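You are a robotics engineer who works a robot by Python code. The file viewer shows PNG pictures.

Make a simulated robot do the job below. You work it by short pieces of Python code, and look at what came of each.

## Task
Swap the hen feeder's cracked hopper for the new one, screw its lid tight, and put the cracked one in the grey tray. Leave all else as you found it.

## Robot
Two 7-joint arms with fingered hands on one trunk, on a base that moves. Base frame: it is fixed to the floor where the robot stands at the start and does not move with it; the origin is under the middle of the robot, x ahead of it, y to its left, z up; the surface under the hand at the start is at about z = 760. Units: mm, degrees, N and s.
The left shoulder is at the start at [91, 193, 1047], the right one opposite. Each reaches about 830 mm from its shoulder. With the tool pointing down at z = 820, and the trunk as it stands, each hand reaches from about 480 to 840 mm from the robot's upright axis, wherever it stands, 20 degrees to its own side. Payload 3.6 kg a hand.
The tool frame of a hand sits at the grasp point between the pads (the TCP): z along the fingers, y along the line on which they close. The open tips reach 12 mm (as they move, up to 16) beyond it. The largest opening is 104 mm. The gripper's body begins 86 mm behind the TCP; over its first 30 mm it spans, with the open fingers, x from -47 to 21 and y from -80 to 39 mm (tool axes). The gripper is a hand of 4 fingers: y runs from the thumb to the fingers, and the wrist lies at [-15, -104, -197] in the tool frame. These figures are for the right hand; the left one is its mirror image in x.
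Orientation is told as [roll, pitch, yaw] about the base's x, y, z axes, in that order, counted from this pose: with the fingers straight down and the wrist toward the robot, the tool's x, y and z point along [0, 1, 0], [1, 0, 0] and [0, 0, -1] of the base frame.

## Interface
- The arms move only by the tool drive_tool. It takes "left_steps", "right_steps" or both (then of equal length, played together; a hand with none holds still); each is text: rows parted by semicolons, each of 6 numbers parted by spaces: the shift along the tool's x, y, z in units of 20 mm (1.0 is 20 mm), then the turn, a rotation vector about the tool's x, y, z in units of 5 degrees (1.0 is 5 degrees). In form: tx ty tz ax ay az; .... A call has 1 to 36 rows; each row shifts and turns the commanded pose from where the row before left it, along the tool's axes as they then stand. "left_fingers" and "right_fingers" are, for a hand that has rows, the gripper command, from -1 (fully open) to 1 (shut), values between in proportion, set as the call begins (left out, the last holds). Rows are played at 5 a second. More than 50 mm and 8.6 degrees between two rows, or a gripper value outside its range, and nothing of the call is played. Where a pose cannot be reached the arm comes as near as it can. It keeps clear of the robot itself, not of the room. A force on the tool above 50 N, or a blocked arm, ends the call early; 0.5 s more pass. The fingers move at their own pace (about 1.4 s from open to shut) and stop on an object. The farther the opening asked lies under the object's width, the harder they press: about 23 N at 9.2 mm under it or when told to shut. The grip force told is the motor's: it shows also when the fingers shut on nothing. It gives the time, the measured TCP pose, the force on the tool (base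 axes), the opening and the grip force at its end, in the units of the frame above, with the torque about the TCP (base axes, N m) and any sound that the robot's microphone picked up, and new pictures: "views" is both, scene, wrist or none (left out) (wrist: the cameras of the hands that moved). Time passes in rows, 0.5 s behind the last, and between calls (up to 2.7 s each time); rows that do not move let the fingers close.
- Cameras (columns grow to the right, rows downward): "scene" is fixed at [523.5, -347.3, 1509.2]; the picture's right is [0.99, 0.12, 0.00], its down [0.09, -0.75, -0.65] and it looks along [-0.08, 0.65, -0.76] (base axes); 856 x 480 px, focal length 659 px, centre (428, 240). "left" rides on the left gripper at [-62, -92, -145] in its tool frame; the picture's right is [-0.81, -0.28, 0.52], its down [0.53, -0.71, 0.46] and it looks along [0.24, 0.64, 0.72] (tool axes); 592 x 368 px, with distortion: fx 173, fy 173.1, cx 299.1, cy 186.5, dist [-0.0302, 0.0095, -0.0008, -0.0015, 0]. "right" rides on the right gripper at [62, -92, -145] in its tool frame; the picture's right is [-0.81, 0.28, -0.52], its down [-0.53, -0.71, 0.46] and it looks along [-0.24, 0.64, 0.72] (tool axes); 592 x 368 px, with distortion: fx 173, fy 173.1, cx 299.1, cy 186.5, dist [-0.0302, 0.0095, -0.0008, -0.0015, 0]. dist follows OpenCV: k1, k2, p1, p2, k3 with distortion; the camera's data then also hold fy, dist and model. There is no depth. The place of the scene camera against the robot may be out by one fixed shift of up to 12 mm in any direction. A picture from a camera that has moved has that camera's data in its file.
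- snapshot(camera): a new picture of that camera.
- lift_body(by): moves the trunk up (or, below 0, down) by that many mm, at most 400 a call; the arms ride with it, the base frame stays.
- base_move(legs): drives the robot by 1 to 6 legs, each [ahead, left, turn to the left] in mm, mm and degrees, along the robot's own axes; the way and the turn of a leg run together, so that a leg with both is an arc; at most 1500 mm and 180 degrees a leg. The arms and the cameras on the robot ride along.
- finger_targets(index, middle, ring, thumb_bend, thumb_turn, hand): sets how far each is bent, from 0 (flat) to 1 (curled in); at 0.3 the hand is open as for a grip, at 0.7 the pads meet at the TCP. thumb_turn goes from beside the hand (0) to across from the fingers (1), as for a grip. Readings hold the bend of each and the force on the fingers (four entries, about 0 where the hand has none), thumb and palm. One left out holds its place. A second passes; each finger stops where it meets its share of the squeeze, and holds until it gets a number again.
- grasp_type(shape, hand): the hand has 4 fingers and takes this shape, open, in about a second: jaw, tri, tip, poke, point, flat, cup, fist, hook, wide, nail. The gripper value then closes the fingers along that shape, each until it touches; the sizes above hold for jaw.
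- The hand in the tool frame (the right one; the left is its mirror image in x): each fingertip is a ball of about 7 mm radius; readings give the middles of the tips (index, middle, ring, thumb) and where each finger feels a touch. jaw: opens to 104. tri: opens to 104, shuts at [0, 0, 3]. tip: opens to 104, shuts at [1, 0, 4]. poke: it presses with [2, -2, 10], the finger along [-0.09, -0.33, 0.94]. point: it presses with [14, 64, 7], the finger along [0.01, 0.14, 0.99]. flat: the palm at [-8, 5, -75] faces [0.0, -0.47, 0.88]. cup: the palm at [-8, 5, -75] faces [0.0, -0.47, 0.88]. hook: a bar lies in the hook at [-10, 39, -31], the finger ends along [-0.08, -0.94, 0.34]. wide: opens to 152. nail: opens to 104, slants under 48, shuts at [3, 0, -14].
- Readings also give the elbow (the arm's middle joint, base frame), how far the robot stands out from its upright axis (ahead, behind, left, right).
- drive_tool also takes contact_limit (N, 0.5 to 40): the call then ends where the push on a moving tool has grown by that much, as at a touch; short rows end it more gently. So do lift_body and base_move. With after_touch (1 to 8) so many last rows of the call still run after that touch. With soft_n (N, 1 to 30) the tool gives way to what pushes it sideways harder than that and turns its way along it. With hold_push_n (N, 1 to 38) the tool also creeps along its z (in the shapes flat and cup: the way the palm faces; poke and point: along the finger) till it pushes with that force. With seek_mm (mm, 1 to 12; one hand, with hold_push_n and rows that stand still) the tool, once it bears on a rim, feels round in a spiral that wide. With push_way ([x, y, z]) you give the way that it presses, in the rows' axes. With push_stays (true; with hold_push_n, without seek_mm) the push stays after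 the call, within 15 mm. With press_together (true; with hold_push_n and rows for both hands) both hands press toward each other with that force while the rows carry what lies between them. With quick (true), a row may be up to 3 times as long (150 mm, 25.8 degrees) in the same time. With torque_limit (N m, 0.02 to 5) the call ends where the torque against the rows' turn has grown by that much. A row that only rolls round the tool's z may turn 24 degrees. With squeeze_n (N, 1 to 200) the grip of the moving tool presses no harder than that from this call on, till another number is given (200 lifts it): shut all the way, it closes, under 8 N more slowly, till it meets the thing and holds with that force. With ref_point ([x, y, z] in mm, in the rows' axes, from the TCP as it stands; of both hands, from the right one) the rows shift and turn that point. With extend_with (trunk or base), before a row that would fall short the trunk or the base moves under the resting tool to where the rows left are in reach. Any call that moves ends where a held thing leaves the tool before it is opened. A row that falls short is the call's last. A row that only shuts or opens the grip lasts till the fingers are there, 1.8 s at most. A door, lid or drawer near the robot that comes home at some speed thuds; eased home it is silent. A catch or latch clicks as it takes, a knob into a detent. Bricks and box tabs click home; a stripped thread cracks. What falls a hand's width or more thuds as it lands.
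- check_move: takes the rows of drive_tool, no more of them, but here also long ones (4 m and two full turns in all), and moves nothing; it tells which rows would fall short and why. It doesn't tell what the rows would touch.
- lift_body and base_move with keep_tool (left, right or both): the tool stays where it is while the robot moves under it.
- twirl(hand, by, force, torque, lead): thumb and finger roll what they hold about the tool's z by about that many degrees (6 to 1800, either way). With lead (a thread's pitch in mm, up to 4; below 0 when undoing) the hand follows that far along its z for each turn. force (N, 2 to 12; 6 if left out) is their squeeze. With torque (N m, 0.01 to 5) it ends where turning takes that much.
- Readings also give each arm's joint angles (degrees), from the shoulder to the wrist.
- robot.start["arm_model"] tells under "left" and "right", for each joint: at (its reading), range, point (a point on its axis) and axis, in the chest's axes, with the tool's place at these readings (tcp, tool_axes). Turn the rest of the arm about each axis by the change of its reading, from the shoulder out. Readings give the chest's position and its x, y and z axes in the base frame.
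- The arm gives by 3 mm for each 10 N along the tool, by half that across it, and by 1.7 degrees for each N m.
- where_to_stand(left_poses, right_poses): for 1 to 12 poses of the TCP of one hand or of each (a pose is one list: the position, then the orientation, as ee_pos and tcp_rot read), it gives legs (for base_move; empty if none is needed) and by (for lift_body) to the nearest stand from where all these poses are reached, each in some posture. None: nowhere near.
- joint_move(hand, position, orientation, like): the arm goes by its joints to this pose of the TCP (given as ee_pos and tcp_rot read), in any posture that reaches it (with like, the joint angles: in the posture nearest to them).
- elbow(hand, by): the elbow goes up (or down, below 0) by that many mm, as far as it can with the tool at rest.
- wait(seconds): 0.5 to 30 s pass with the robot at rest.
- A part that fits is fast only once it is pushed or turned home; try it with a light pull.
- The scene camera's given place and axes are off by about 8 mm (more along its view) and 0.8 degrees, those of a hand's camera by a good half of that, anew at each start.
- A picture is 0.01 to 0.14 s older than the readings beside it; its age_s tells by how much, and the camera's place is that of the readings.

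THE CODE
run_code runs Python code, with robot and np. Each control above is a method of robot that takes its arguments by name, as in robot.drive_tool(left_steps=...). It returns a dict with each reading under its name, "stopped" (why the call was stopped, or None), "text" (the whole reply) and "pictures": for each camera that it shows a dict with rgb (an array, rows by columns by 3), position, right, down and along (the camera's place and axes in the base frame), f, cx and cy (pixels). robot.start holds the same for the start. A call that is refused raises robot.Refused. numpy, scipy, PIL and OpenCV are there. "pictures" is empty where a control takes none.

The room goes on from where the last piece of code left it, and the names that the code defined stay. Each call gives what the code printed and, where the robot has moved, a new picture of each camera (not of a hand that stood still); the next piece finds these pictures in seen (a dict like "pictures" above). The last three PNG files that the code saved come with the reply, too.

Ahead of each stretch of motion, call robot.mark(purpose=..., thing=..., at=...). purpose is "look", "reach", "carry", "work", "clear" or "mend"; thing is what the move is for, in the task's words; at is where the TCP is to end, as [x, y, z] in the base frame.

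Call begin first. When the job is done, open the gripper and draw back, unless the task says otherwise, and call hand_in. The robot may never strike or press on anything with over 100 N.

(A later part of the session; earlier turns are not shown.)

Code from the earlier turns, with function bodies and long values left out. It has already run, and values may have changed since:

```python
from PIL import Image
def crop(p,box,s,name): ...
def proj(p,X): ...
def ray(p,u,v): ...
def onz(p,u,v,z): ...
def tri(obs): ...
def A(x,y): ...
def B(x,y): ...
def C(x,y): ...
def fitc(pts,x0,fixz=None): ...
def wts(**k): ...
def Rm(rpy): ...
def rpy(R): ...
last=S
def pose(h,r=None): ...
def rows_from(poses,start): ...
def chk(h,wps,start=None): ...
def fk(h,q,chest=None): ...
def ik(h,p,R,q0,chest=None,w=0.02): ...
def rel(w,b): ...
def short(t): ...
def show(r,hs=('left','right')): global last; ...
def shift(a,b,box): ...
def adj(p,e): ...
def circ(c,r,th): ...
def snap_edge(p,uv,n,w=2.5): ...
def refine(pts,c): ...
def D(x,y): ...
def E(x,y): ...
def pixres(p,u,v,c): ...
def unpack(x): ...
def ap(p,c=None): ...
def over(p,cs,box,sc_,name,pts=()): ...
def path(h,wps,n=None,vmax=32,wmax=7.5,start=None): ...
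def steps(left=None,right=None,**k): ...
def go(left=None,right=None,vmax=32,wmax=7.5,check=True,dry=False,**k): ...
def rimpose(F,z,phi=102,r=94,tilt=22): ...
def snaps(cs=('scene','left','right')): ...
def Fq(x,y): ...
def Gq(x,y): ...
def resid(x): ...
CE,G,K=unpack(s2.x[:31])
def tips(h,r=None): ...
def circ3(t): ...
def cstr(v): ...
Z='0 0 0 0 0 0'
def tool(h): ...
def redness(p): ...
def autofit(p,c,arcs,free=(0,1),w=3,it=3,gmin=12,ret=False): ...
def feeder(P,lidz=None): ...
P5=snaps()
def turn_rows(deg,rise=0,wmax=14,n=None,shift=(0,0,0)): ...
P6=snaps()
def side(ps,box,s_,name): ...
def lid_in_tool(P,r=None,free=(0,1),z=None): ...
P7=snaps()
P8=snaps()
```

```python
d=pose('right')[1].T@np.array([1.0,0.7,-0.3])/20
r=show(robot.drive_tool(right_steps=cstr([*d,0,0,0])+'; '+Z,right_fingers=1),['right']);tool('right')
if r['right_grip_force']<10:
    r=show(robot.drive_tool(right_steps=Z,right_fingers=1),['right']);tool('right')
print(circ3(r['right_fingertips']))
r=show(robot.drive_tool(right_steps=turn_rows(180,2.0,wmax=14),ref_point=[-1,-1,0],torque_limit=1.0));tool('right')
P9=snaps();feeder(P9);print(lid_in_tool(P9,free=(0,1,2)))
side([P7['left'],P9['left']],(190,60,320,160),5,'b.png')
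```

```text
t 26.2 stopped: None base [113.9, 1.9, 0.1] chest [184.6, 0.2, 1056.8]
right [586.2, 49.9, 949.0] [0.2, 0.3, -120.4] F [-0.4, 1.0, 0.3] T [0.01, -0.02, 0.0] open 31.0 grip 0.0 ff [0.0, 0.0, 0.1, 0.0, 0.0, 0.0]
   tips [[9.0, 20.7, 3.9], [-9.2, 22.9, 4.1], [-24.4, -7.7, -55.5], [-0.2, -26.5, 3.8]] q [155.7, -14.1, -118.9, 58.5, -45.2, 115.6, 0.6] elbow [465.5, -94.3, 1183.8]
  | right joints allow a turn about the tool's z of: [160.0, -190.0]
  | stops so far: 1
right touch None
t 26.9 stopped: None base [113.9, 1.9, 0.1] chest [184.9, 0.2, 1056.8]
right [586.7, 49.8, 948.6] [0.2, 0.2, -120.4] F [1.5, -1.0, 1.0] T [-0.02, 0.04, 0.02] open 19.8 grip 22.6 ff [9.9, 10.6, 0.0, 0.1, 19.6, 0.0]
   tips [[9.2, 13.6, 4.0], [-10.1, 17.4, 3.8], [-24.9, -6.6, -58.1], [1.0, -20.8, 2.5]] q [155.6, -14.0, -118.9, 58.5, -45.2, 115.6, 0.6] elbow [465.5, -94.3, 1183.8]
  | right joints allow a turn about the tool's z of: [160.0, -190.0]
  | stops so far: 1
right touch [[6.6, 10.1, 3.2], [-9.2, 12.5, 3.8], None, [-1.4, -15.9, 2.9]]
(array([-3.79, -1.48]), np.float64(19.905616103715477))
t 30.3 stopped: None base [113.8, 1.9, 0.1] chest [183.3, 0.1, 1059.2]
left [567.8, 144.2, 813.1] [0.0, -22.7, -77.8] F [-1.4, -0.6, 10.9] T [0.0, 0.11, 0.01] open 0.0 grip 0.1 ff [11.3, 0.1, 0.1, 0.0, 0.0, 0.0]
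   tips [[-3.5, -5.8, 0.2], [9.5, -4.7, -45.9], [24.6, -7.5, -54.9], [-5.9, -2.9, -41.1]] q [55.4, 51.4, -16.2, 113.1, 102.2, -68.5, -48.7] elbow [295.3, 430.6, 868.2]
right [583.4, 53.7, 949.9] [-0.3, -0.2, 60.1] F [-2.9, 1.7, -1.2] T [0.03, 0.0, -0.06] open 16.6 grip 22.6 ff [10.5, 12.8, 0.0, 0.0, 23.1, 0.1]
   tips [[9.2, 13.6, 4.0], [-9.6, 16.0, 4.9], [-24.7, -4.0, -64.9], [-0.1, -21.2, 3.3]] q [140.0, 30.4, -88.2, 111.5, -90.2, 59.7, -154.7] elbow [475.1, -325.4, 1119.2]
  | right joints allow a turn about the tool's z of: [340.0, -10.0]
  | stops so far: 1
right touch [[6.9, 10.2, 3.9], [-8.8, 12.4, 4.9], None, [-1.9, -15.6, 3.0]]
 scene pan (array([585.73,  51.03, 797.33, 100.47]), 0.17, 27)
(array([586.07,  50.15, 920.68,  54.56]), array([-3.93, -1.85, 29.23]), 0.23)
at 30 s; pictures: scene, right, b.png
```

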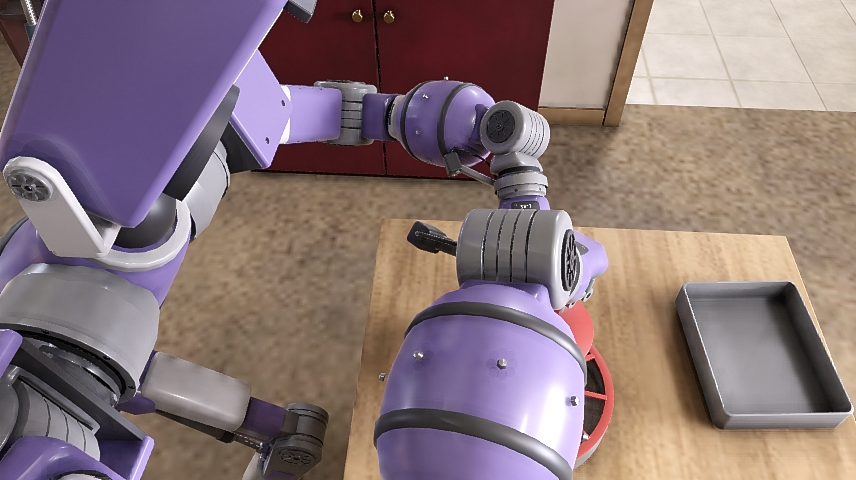

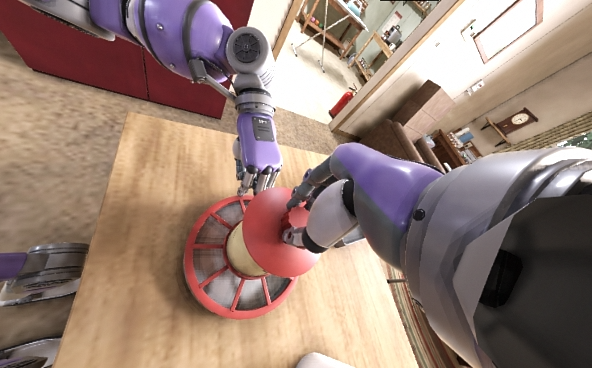

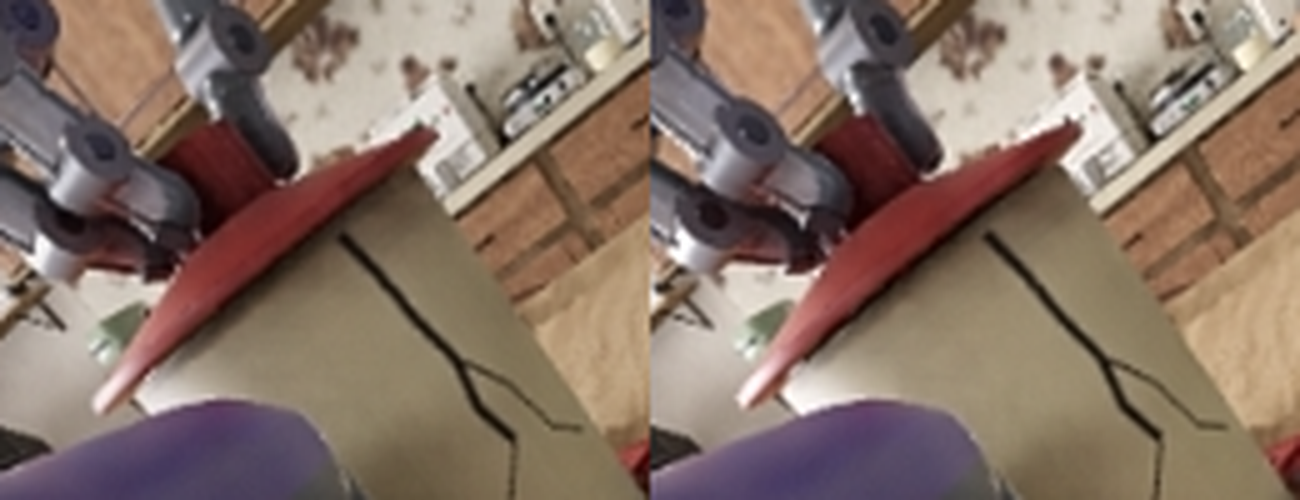

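```python
tool('left');print(tips('left')[0],np.hypot(*(tips('left')[0][:2]-[585.7,51.2])))
robot.mark(purpose='work',thing="hen feeder's lid (lift off)",at=[584,53,962])
r=show(robot.drive_tool(right_steps='; '.join(['0 0 -0.1 0 0 0']*6),contact_limit=3));tool('right');tool('left')
P10=snaps()
side([P9['left'],P10['left']],(190,60,390,260),3,'b.png')
```

```text
left touch [[-6.3, -4.0, 8.9], None, None, None]
[563.26 148.61 810.68] 99.96494734943694
t 31.5 stopped: stopped in row 3 (right hand): the force on the tool changed by as much as was asked; the commanded pose now lies on the row's line, as far along as the tool got base [113.9, 1.9, 0.1] chest [183.5, -0.2, 1059.2]
left [567.3, 144.4, 810.2] [0.0, -22.7, -77.8] F [0.1, -1.3, 13.4] T [-0.02, 0.05, 0.02] open 0.0 grip 0.0 ff [12.4, 0.0, 0.0, 0.0, 0.0, 0.0]
   tips [[-3.5, -5.8, 0.2], [9.5, -4.7, -45.9], [24.6, -7.5, -54.9], [-5.9, -2.9, -41.1]] q [55.3, 51.4, -16.1, 113.2, 102.2, -68.3, -48.8] elbow [295.3, 430.6, 868.2]
right [583.8, 53.7, 949.8] [-0.2, -0.3, 60.1] F [-1.6, 1.5, -0.4] T [0.0, -0.02, -0.01] open 15.7 grip 22.7 ff [11.0, 15.4, 0.1, 0.0, 22.6, 0.0]
   tips [[8.8, 13.5, 4.1], [-8.1, 16.6, 4.8], [-24.7, -4.0, -64.9], [-2.1, -20.7, 3.5]] q [139.9, 30.4, -88.1, 111.5, -90.3, 59.7, -154.7] elbow [476.1, -324.4, 1119.1]
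  | right joints allow a turn about the tool's z of: [340.0, -10.0]
  | stops so far: 1
  | stopped in row 3 (right hand): the force on the tool changed by as much as was asked; the commanded pose now lies on the row's line, as far along as the tool got
right touch [[7.2, 9.6, 4.2], [-7.2, 12.9, 5.3], None, [-3.3, -15.8, 3.3]]
left touch [[-6.3, -5.3, 7.8], None, None, None]
at 32 s; pictures: scene, b.png
```

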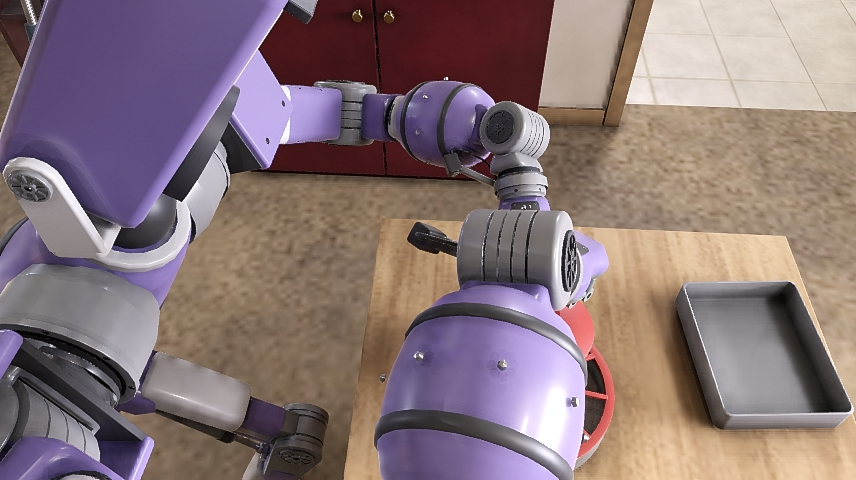

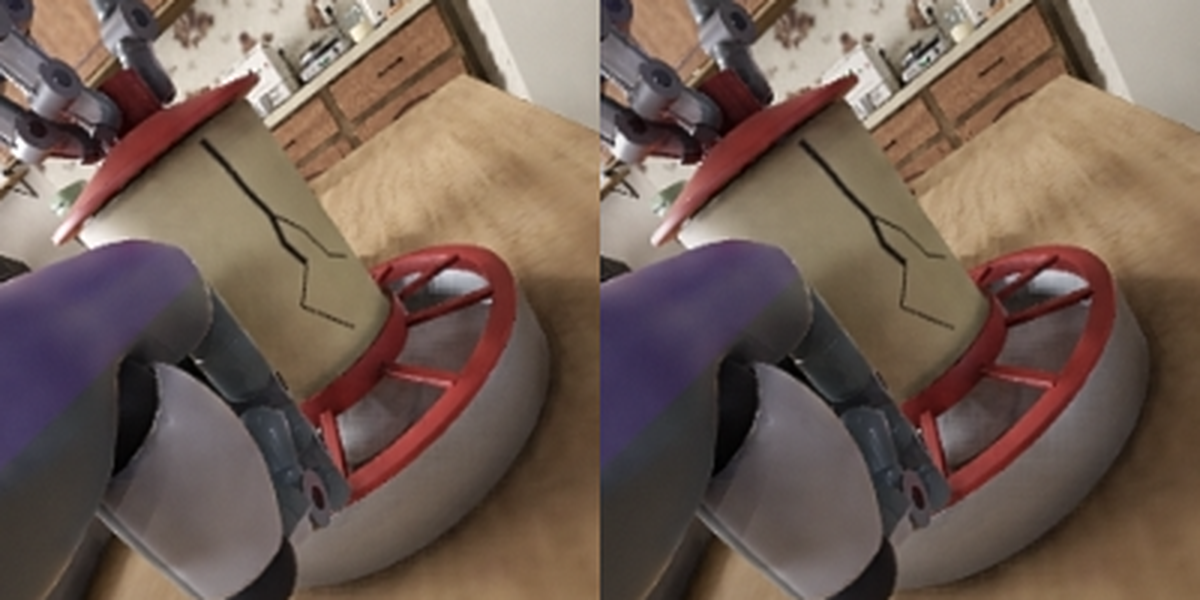

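```python
robot.mark(purpose='work',thing="hen feeder's lid (unscrew)",at=[586,50,951])
r=show(robot.drive_tool(right_steps=Z+'; '+Z+'; '+turn_rows(-180,1.0,wmax=17),ref_point=[-2.3,-1.3,0],right_fingers=0.0),['right'])
P11=snaps();feeder(P11);print(lid_in_tool(P11,free=(0,1,2)))
```

```text
t 35.8 stopped: None base [113.9, 1.9, 0.1] chest [184.0, 0.8, 1058.4]
right [587.6, 49.1, 951.9] [0.1, 0.1, -120.3] F [-0.7, 0.0, -0.4] T [-0.01, 0.0, 0.03] open 52.5 grip 0.0 ff [0.0, 0.0, 0.0, 0.1, 0.1, 0.0]
   tips [[9.1, 33.9, 3.5], [-7.6, 34.0, 4.0], [-25.0, -6.8, -55.1], [-0.4, -34.2, 3.9]] q [156.1, -14.4, -120.1, 57.9, -44.5, 115.5, -0.6] elbow [464.0, -87.3, 1183.6]
  | right joints allow a turn about the tool's z of: [160.0, -190.0]
  | stops so far: 1
 scene pan (array([587.78,  46.28, 797.33, 100.47]), 0.85, 44)
(array([597.33,  45.04, 950.57,  54.56]), array([10.44, -1.4 ,  1.35]), 0.7)
at 36 s; pictures: scene, right, left
```

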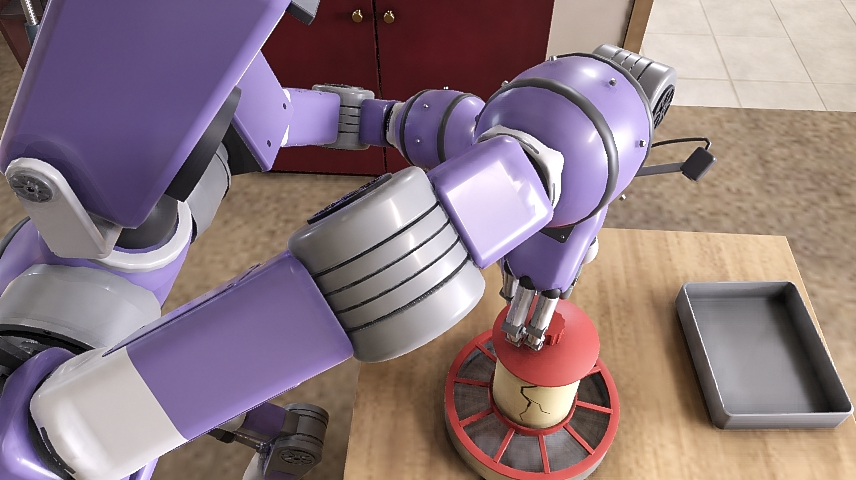

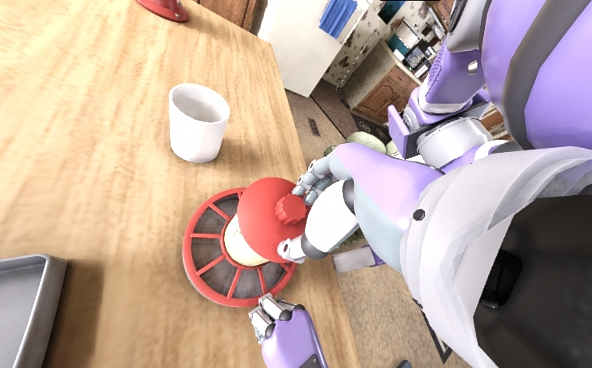

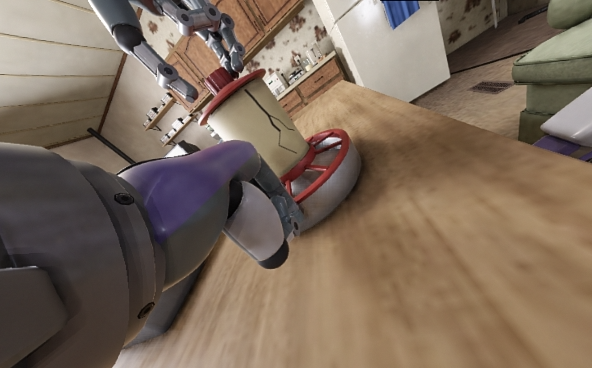

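```python
show(last);tool('left');print(tips('left')[0])
F=onz(ap(P11['scene']),548,348,919.5+2)[:2];print(F)
for i in range(2):
    c=autofit(ap(P11['scene']),[*F,*G['pan'][2:]],[(-200,25)],w=5);print('scene pan',c);F=c[0][:2]
print('scene lid',autofit(ap(P11['scene']),[*F,922.5,G['lid'][3]],[(-160,40)],w=4))
print('right lid',autofit(ap(P11['right']),[*F,921.5,G['lid'][3]],[(-100,100)],w=4),autofit(ap(P11['right']),[*F,921.5,G['lid'][3]],[(-100,100)],w=4,free=(0,1,2)))
print('right pan',autofit(ap(P11['right']),[*F,*G['pan'][2:]],[(-75,85)],w=4))
cs=[[*F,922,G['lid'][3]],[*F,*G['pan'][2:]],[*F,953,15.5]]
over(ap(P11['scene']),cs,(430,270,640,480),4.5,'a.png');over(ap(P11['right']),cs,(170,150,360,340),5,'b.png',tips('right')+tips('left')[:1]);over(ap(P11['left']),cs,(170,50,400,260),4.5,'c.png',tips('left')[:1])
```

```text
t 35.8 stopped: None base [113.9, 1.9, 0.1] chest [184.0, 0.8, 1058.4]
left [567.7, 147.1, 790.3] [-0.1, -22.3, -77.7] F [-1.2, 3.0, 0.5] T [-0.01, -0.01, -0.01] open 0.0 grip 0.0 ff [2.9, 0.0, 0.1, 0.0, 0.1, 0.1]
   tips [[-1.8, 4.4, 3.8], [9.5, -4.7, -45.9], [24.6, -7.5, -54.9], [-5.9, -2.9, -41.1]] q [53.4, 50.8, -16.6, 111.9, 101.2, -67.6, -51.2] elbow [291.6, 430.9, 863.3]
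right [587.6, 49.1, 951.9] [0.1, 0.1, -120.3] F [-0.7, 0.0, -0.4] T [-0.01, 0.0, 0.03] open 52.5 grip 0.0 ff [0.0, 0.0, 0.0, 0.1, 0.1, 0.0]
   tips [[9.1, 33.9, 3.5], [-7.6, 34.0, 4.0], [-25.0, -6.8, -55.1], [-0.4, -34.2, 3.9]] q [156.1, -14.4, -120.1, 57.9, -44.5, 115.5, -0.6] elbow [464.0, -87.3, 1183.6]
  | right joints allow a turn about the tool's z of: [160.0, -190.0]
  | stops so far: 1
left touch [[-1.9, 13.7, -2.0], None, None, None]
[567.11 141.33 788.46]
[593.7   24.21]
scene pan (array([591.32,  35.95, 797.33, 100.47]), 0.15, 48)
scene pan (array([591.31,  35.94, 797.33, 100.47]), 0.14, 48)
scene lid (array([590.13,  34.84, 922.5 ,  54.56]), 0.16, 50)
right lid (array([590.54,  35.45, 921.5 ,  54.56]), 0.13, 50) (array([590.47,  35.28, 921.06,  54.56]), 0.11, 50)
right pan (array([591.86,  35.59, 797.33, 100.47]), 0.38, 40)
at 36 s; pictures: a.png, b.png, c.png
```

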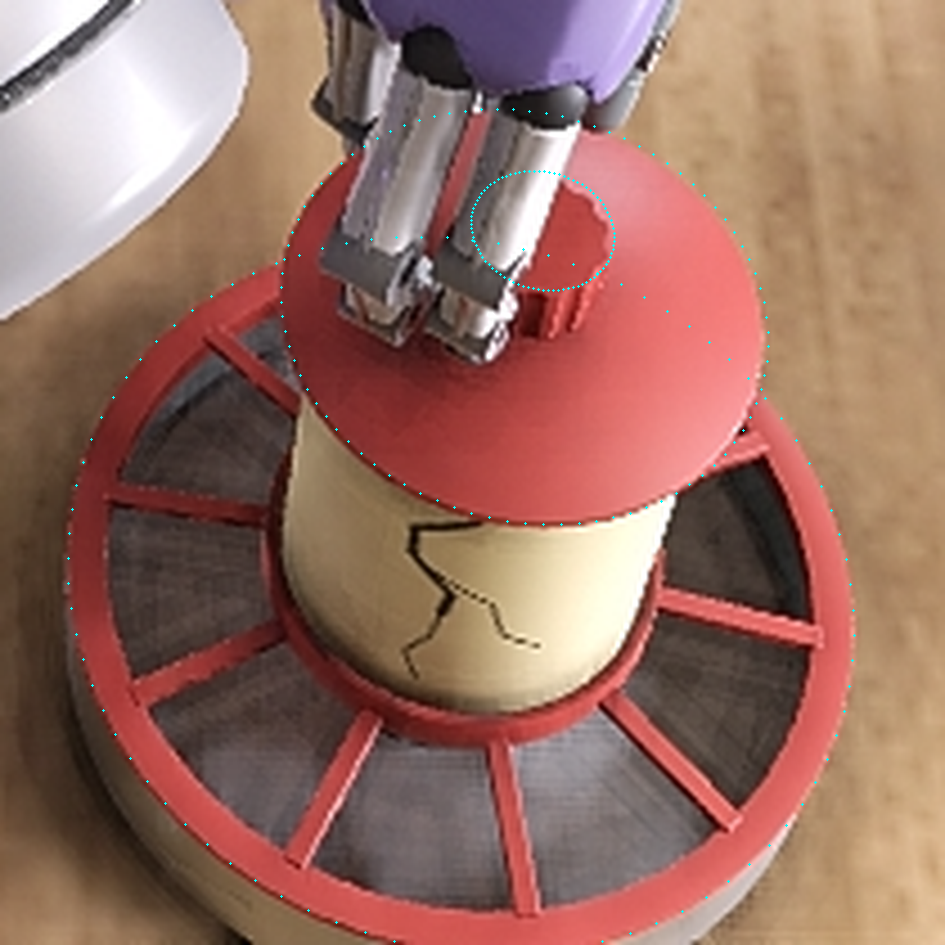

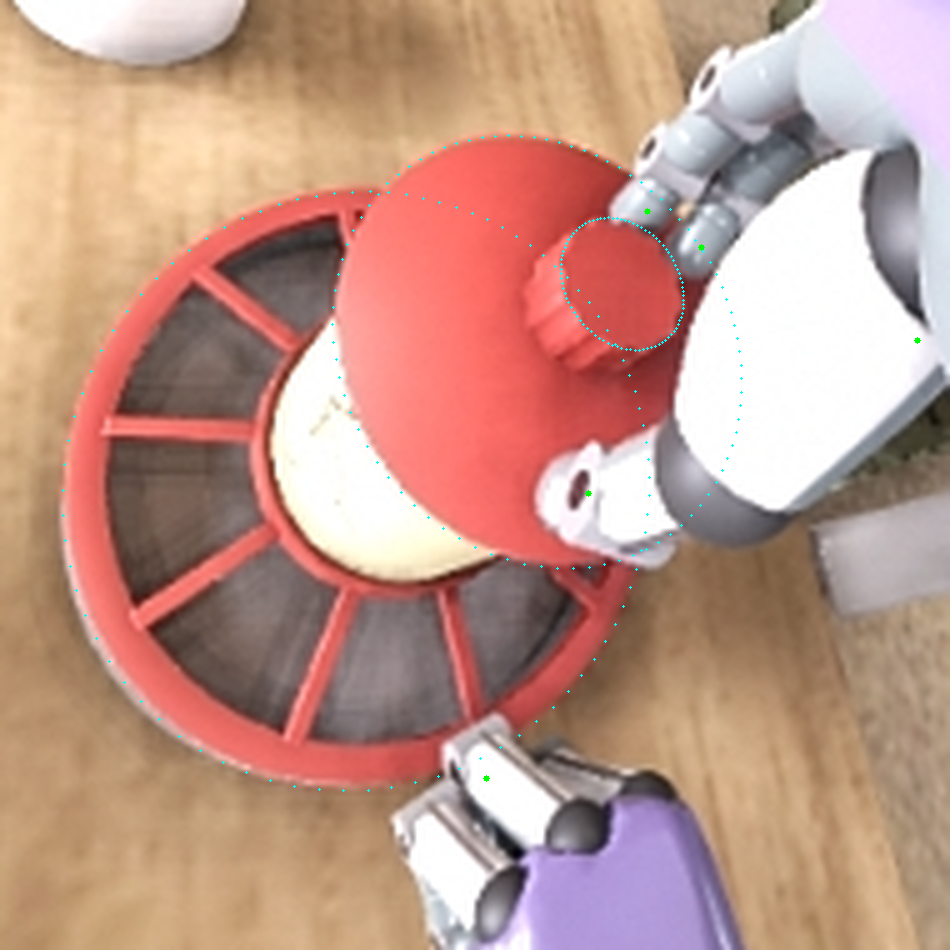

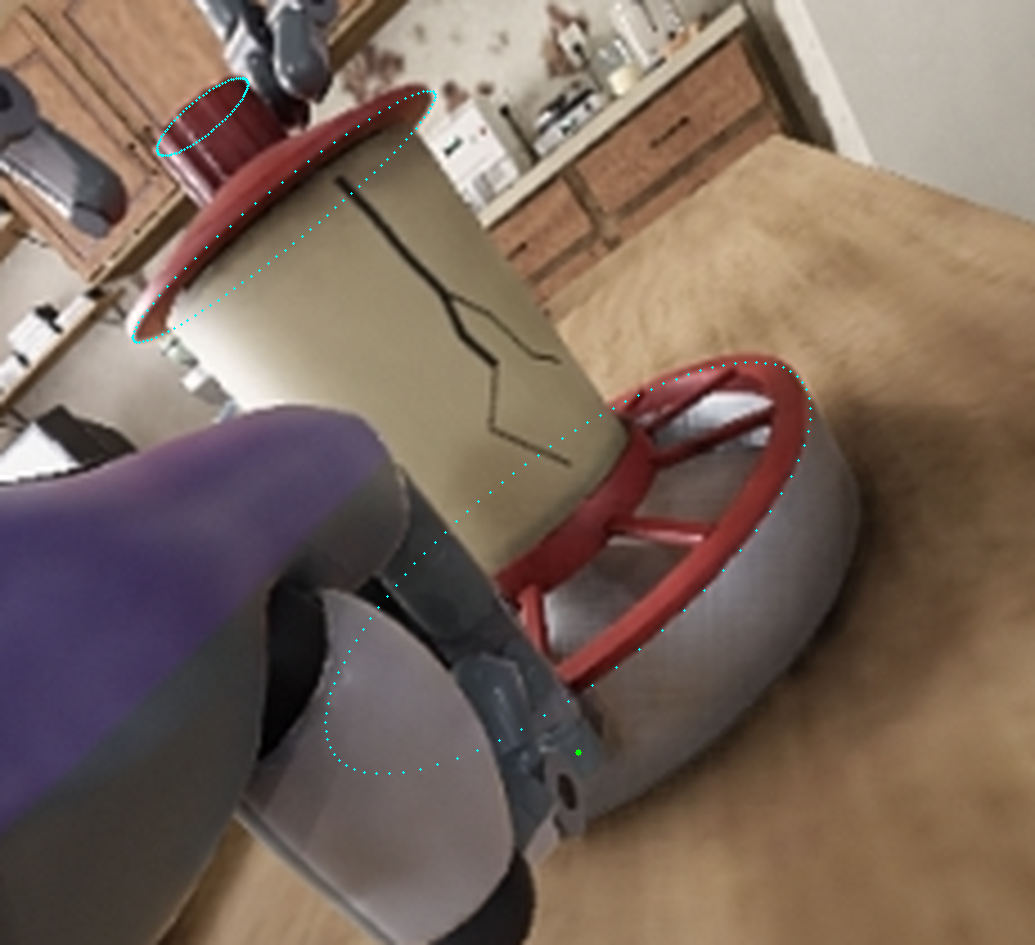

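```python
F=np.array([590.8,35.5])
def spokes(p,pts):
    for u,v in pts:
        X=onz(p,u,v,798)[:2]-F;print(round(np.hypot(*X),1),round(np.degrees(np.arctan2(X[1],X[0])),1),end=' | ')
    print()
spokes(ap(P11['right']),[(170+x/5-.5,150+y/5-.5) for x,y in[(195,268),(103,425),(136,622),(291,740),(476,715),(597,608)]])
def pinchpose(F,z,r=95,phi=120,tilt=25):
    return [F[0]+r*np.cos(np.radians(phi)),F[1]+r*np.sin(np.radians(phi)),z,0,-tilt,phi-180]
def knobpose(F,z,yaw,off=(-2.3,-1.3)):
    o=Rm([0,0,yaw])@np.array([*off,0]);return [F[0]-o[0],F[1]-o[1],z,0,0,yaw]
robot.mark(purpose='mend',thing="hen feeder (hold the pan again)",at=[float(v) for v in pinchpose(F,793)[:3]])
r=go([[566,156,806,0,-23,-76],pinchpose(F,838,118,117)],[knobpose(F,951.5,-120)],vmax=16)
r=show(robot.grasp_type(shape='tip',hand='left'),['left'])
```

```text
94.4 -42.0 | 93.0 -6.6 | 91.6 29.6 | 90.8 65.2 | 88.6 101.8 | 91.1 137.1 | 
6 rows
t 37.4 stopped: None base [113.9, 1.9, 0.1] chest [184.1, 0.5, 1058.4]
left [536.6, 140.3, 839.5] [0.0, -24.8, -63.1] F [-0.4, 0.3, -0.3] T [0.0, 0.02, 0.02] open 0.0 grip 0.1 ff [0.1, 0.0, 0.0, 0.0, 0.0, 0.0]
   tips [[-2.3, 0.9, 3.3], [9.5, -4.7, -45.9], [24.6, -7.5, -54.9], [-5.9, -2.9, -41.1]] q [39.9, 59.5, -5.2, 131.4, 92.2, -52.7, -27.9] elbow [240.6, 459.4, 891.8]
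right [592.4, 32.9, 951.1] [0.0, 0.2, -120.3] F [0.0, -1.1, 0.3] T [-0.05, -0.02, -0.01] open 52.5 grip 0.0 ff [0.1, 0.0, 0.0, 0.0, 0.0, 0.1]
   tips [[9.1, 33.9, 3.5], [-7.6, 34.0, 4.0], [-25.0, -6.8, -55.1], [-0.4, -34.2, 3.9]] q [156.4, -11.7, -120.3, 60.7, -45.4, 114.7, -0.9] elbow [465.3, -99.5, 1189.1]
  | left joints allow a turn about the tool's z of: [190.0, -30.0]
  | right joints allow a turn about the tool's z of: [160.0, -180.0]
  | stops so far: 1
t 38.3 stopped: None base [113.9, 1.9, 0.1] chest [184.2, 0.5, 1058.4]
left [536.8, 140.2, 839.2] [0.0, -24.7, -63.2] F [-0.1, 0.2, 0.2] T [-0.01, 0.01, 0.01] open 95.5 grip 0.0 ff [0.0, 0.0, 0.0, 0.0, 0.0, 0.0]
   tips [[0.2, 55.0, 2.9], [9.5, -4.7, -45.9], [24.6, -7.5, -54.9], [-0.9, -55.2, 3.5]] q [39.9, 59.5, -5.3, 131.3, 92.4, -52.8, -28.2] elbow [239.5, 458.1, 889.4]
  | stops so far: 1
at 38 s; pictures: scene, right, left
```

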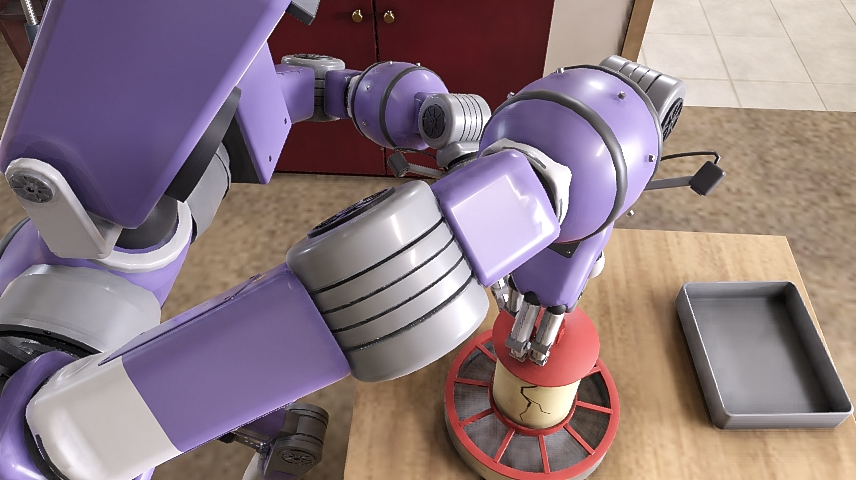

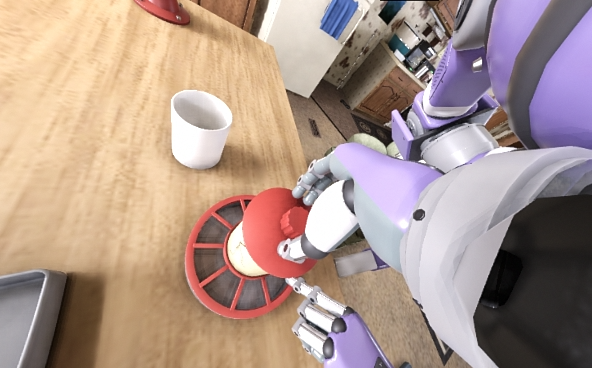

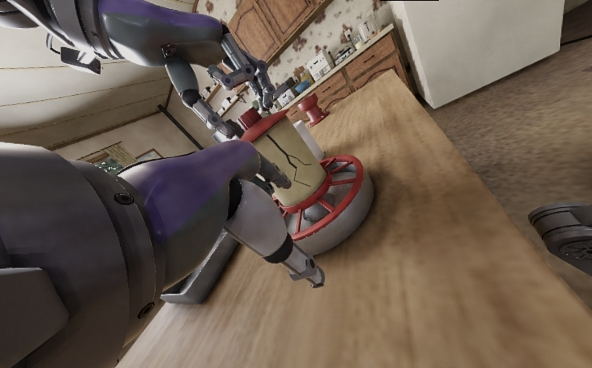

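```python
r=go([pinchpose(F,824,98,119.5),pinchpose(F,812,95,119.5),pinchpose(F,793,95,119.5)],vmax=7,left_fingers=0.46,contact_limit=4);tool('left')
P12=snaps();feeder(P12)
cs=[[*F,*G['pan'][2:]]]
over(ap(P12['right']),cs,(200,220,360,368),6,'a.png',tips('left'));over(ap(P12['left']),cs,(220,130,400,290),5,'b.png',tips('left'))
```

```text
11 rows
t 41.6 stopped: None base [113.9, 1.9, 0.1] chest [184.2, 0.5, 1058.3]
left [544.6, 117.0, 792.6] [0.0, -25.2, -60.2] F [-0.2, -0.2, -0.1] T [0.03, 0.02, 0.02] open 27.5 grip 0.0 ff [0.1, 0.1, 0.0, 0.0, 0.0, 0.1]
   tips [[-0.1, 20.0, 4.5], [9.5, -4.7, -45.9], [24.6, -7.5, -54.9], [0.4, -22.2, 3.2]] q [38.8, 54.2, -12.9, 130.0, 80.6, -48.1, -26.2] elbow [238.0, 445.3, 861.6]
  | left joints allow a turn about the tool's z of: [200.0, -40.0]
  | stops so far: 1
left touch None
 scene pan (array([591.24,  35.76, 797.33, 100.47]), 0.15, 51)
at 42 s; pictures: scene, left, a.png, b.png
```

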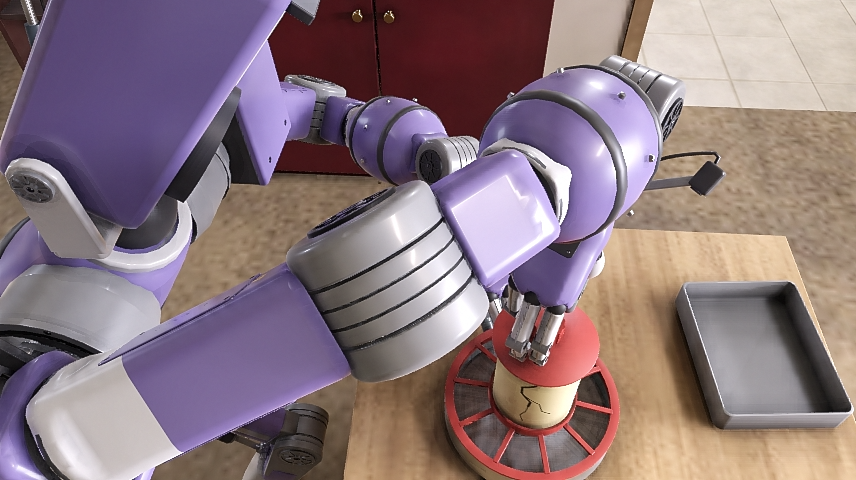

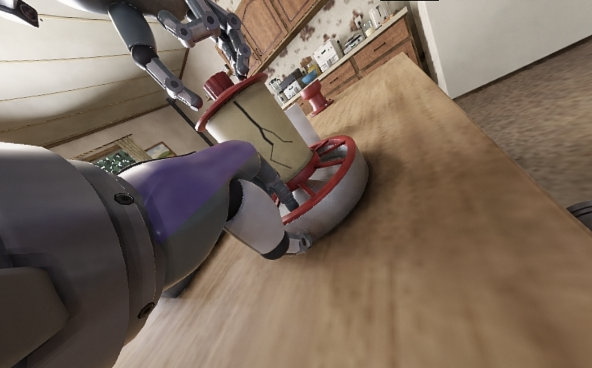

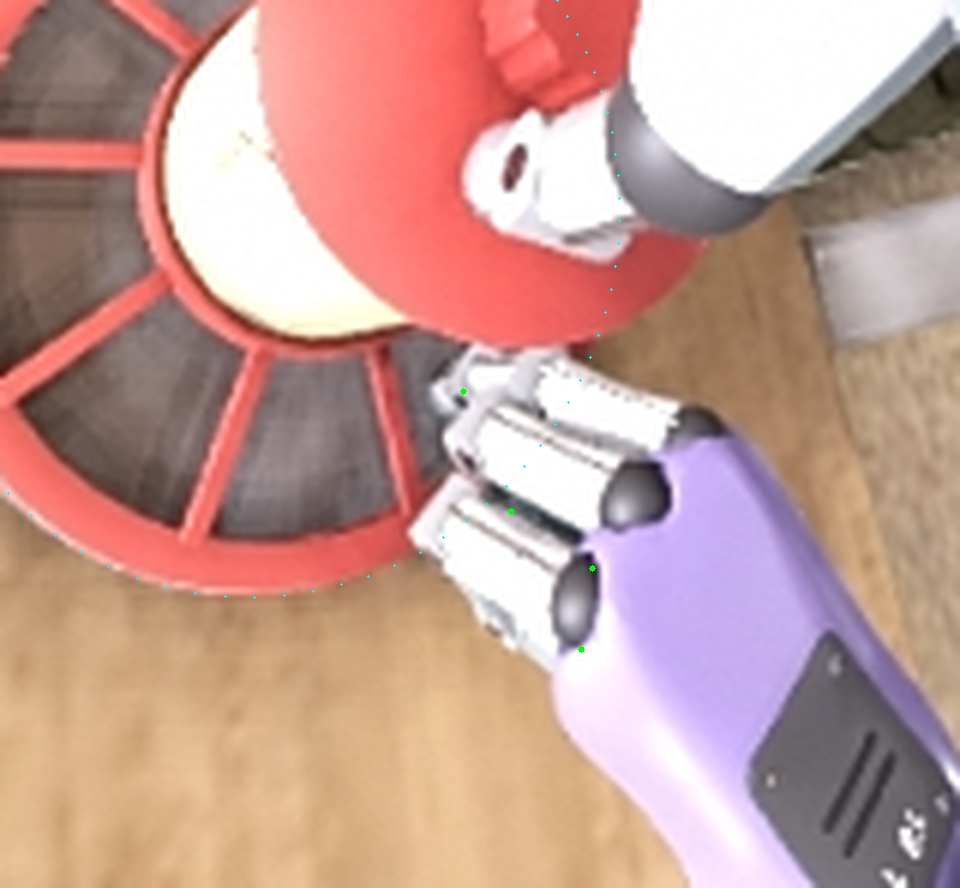

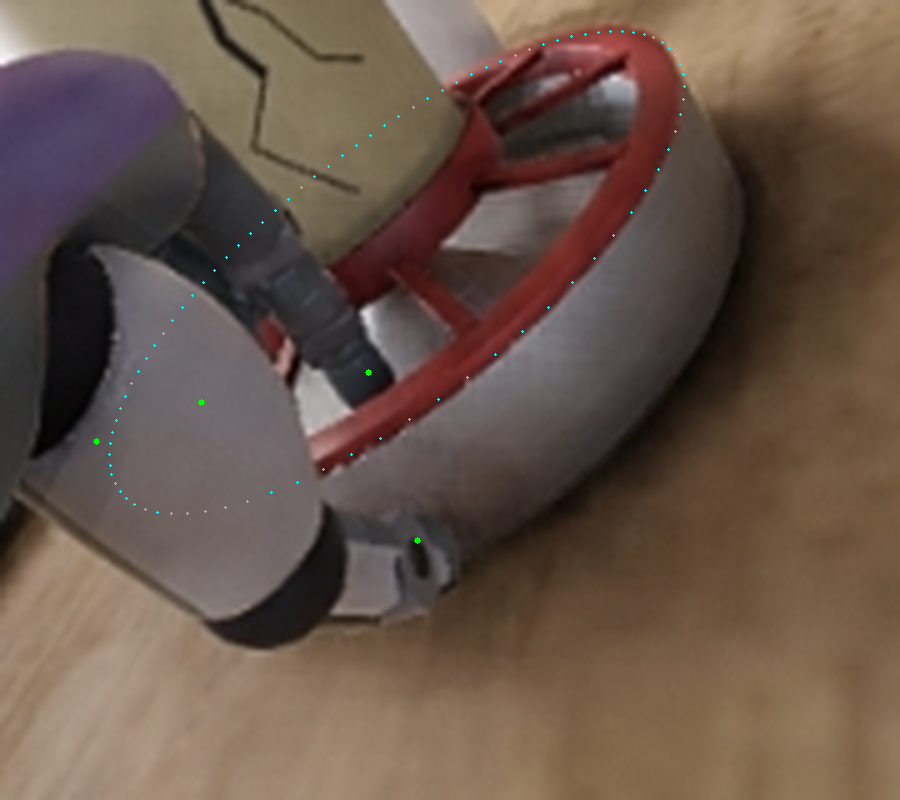

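```python
robot.mark(purpose='work',thing="hen feeder (hold the pan)",at=[544,117,793])
r=show(robot.drive_tool(left_steps=Z,left_fingers=1,squeeze_n=12),['left']);tool('left')
P13=snaps();feeder(P13);print(lid_in_tool(P13,z=921.5))
```

```text
t 44.4 stopped: stopped in row 1 (left hand): the held thing left the tool; the commanded pose is now the measured one base [113.8, 1.9, 0.1] chest [184.1, 0.6, 1058.4]
left [544.6, 116.9, 792.0] [0.1, -24.9, -60.2] F [-1.4, 1.0, -1.0] T [0.1, 0.05, -0.03] open 5.6 grip 11.6 ff [9.4, 0.1, 0.0, 0.1, 10.6, 0.0]
   tips [[-2.1, 3.9, 3.2], [9.1, -1.8, -59.9], [24.1, -5.1, -66.4], [-0.4, -13.6, 1.3]] q [38.9, 54.2, -13.1, 130.0, 80.2, -48.3, -25.9] elbow [239.3, 442.0, 859.8]
  | left joints allow a turn about the tool's z of: [200.0, -40.0]
  | stops so far: 1
  | stopped in row 1 (left hand): the held thing left the tool; the commanded pose is now the measured one
left touch [[-2.5, 2.7, -2.6], None, None, [-1.6, -8.9, 3.9]]
 scene pan (array([590.94,  36.64, 797.33, 100.47]), 0.21, 51)
(array([590.3 ,  34.82, 921.5 ,  54.56]), array([-2.73, -0.41, 29.5 ]), 0.19)
at 44 s; pictures: scene, left
```

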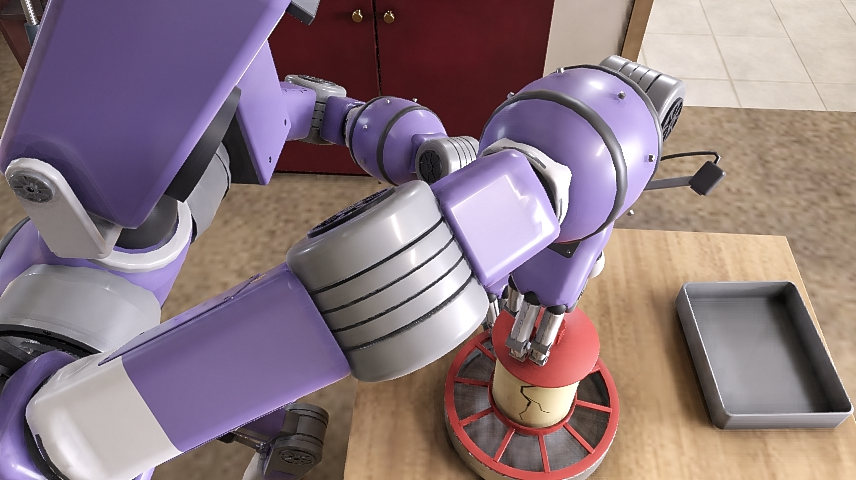

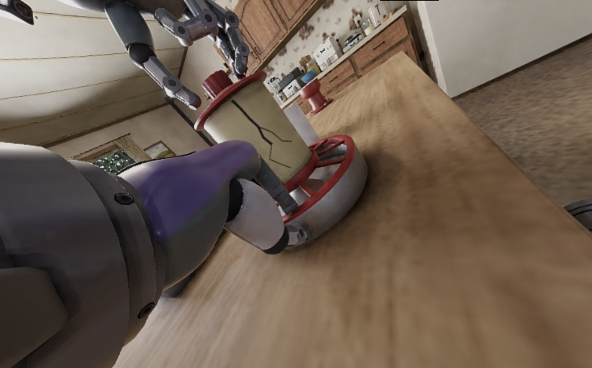

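```python
robot.mark(purpose='work',thing="hen feeder's lid (unscrew)",at=[590,37,955])
r=show(robot.drive_tool(right_steps=Z,right_fingers=1,squeeze_n=200),['right']);tool('right')
print(circ3(r['right_fingertips']))
Rgrip=r
if r['right_grip_force']>10:
    r=show(robot.drive_tool(right_steps=turn_rows(180,0,wmax=13),ref_point=[-2.3,-1.2,0],hold_push_n=2,push_way=[0,0,-1]));tool('right');tool('left')
P14=snaps();feeder(P14);print(lid_in_tool(P14,free=(0,1,2)))
side([P13['left'],P14['left']],(170,30,390,260),3,'b.png')
```

```text
t 46.5 stopped: None base [113.9, 1.9, 0.1] chest [184.3, 0.6, 1058.3]
right [592.1, 33.2, 951.0] [0.1, 0.1, -120.3] F [3.6, -0.3, 0.6] T [-0.05, 0.01, 0.03] open 22.9 grip 18.1 ff [3.9, 6.2, 0.0, 0.0, 10.2, 0.0]
   tips [[7.7, 14.7, 3.1], [-9.5, 20.1, 2.7], [-25.1, -7.5, -60.4], [1.0, -15.1, 2.4]] q [156.4, -11.8, -120.3, 60.5, -45.5, 114.8, -1.0] elbow [466.9, -102.5, 1185.7]
  | right joints allow a turn about the tool's z of: [160.0, -180.0]
  | stops so far: 1
right touch [[7.6, 13.2, 3.1], [-5.1, 15.8, 10.0], None, [-0.6, -13.5, 2.4]]
(array([-5.72,  2.06]), np.float64(18.429868910321588))
t 49.9 stopped: None base [113.8, 1.9, 0.1] chest [184.1, 0.4, 1058.3]
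left [545.3, 116.0, 791.1] [0.0, -24.8, -60.0] F [2.7, -0.9, -0.1] T [0.07, 0.08, 0.1] open 1.3 grip 11.9 ff [12.6, 0.1, 0.0, 0.0, 10.4, 0.0]
   tips [[-4.2, 2.7, 5.0], [9.1, -1.8, -59.9], [26.1, -3.7, -66.3], [4.6, -10.8, 2.2]] q [39.0, 54.1, -13.2, 130.0, 79.9, -48.3, -25.6] elbow [241.1, 438.2, 856.6]
right [587.5, 37.3, 953.7] [-0.4, -0.4, 60.2] F [-4.0, -0.2, -2.0] T [-0.06, 0.06, 0.01] open 13.9 grip 22.9 ff [5.0, 11.9, 0.1, 0.0, 18.5, 0.0]
   tips [[8.7, 9.1, 1.5], [-10.0, 17.1, 3.9], [-25.7, -3.5, -64.9], [6.3, -10.3, 1.2]] q [147.8, 32.9, -96.6, 112.0, -84.3, 53.2, -157.8] elbow [460.6, -338.6, 1149.3]
  | right joints allow a turn about the tool's z of: [340.0, -10.0]
  | stops so far: 1
right touch [[5.3, 7.7, 7.1], [-10.1, 16.1, 6.3], None, [4.2, -9.6, 4.5]]
left touch [[-3.7, 4.3, -3.5], None, None, [3.3, -6.3, 4.9]]
 scene pan (array([594.23,  35.23, 797.33, 100.47]), 0.16, 22)
(array([590.74,  33.69, 930.96,  54.56]), array([-4.45, -1.68, 22.76]), 0.46)
at 50 s; pictures: scene, right, left, b.png
```

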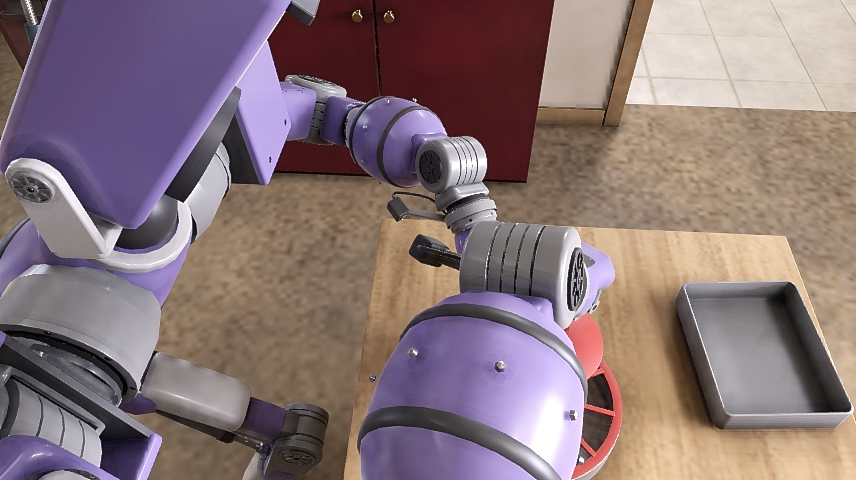

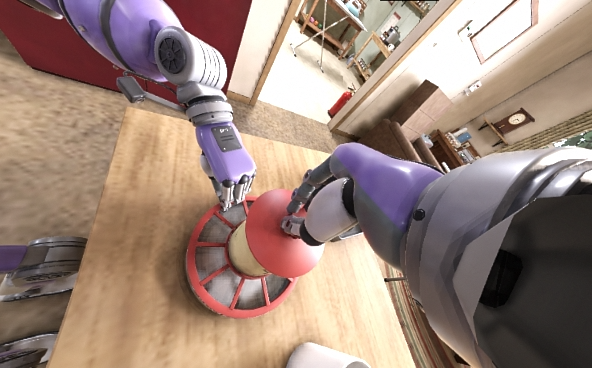

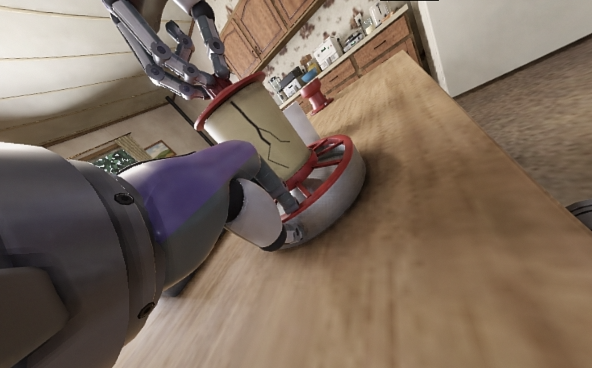

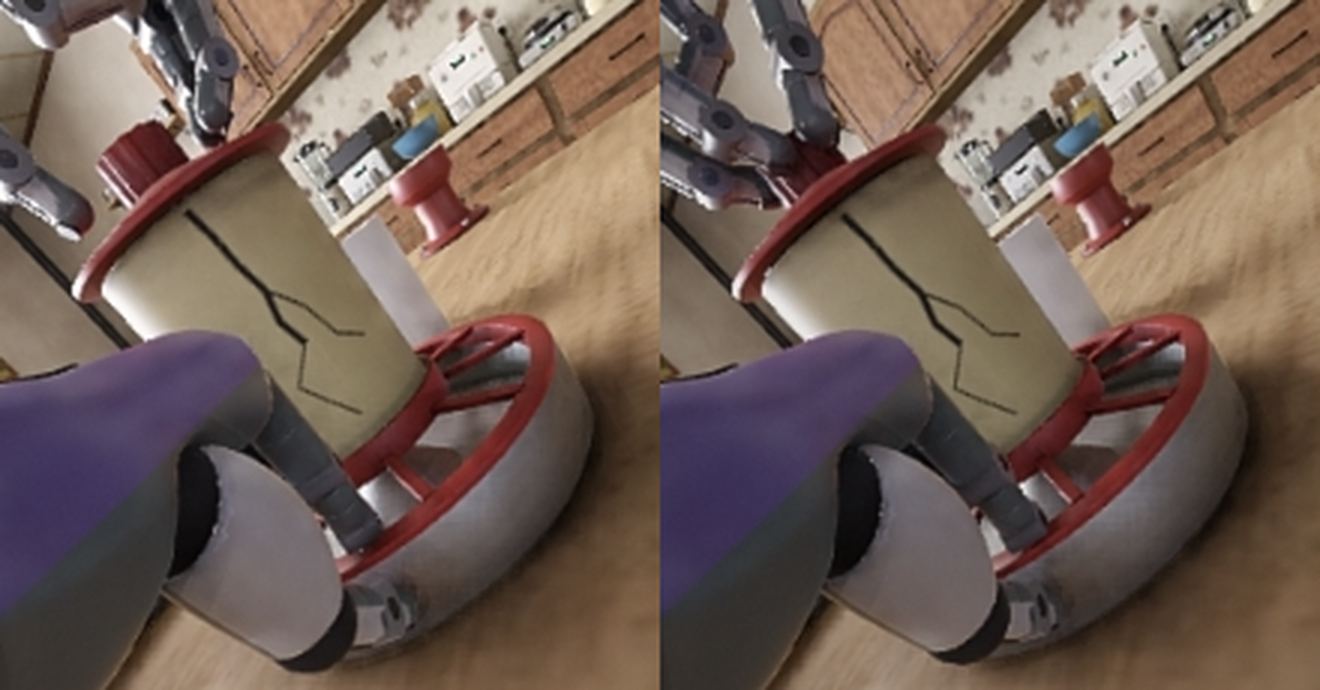

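```python
F=np.array([594.0,35.0])
for z in(921,923,925):
    print(z,autofit(ap(P14['right']),[*F,z,G['lid'][3]],[(90,290)],w=5))
c=autofit(ap(P14['right']),[*F,923,G['lid'][3]],[(90,290)],w=5,free=(0,1,2));print(c)
p,R=pose('right');print(R.T@(c[0][:3]-p))
print(autofit(ap(P14['right']),[*F,*G['pan'][2:]],[(140,275)],w=4))
over(ap(P14['right']),[c[0],[*c[0][:2],c[0][2]+31,15.5]],(220,170,340,290),8,'a.png',tips('right'))
side([P13['left'],P14['left']],(170,50,280,140),6,'b.png')
```

```text
921 (array([595.2 ,  33.64, 921.  ,  54.56]), 0.2, 50)
923 (array([594.69,  33.17, 923.  ,  54.56]), 0.23, 50)
925 (array([594.25,  32.42, 925.  ,  54.56]), 0.28, 50)
(array([595.03,  33.53, 921.67,  54.56]), 0.17, 50)
[-8.18  0.25 32.09]
(array([593.17,  34.61, 797.33, 100.47]), 0.56, 34)
at 50 s; pictures: a.png, b.png
```

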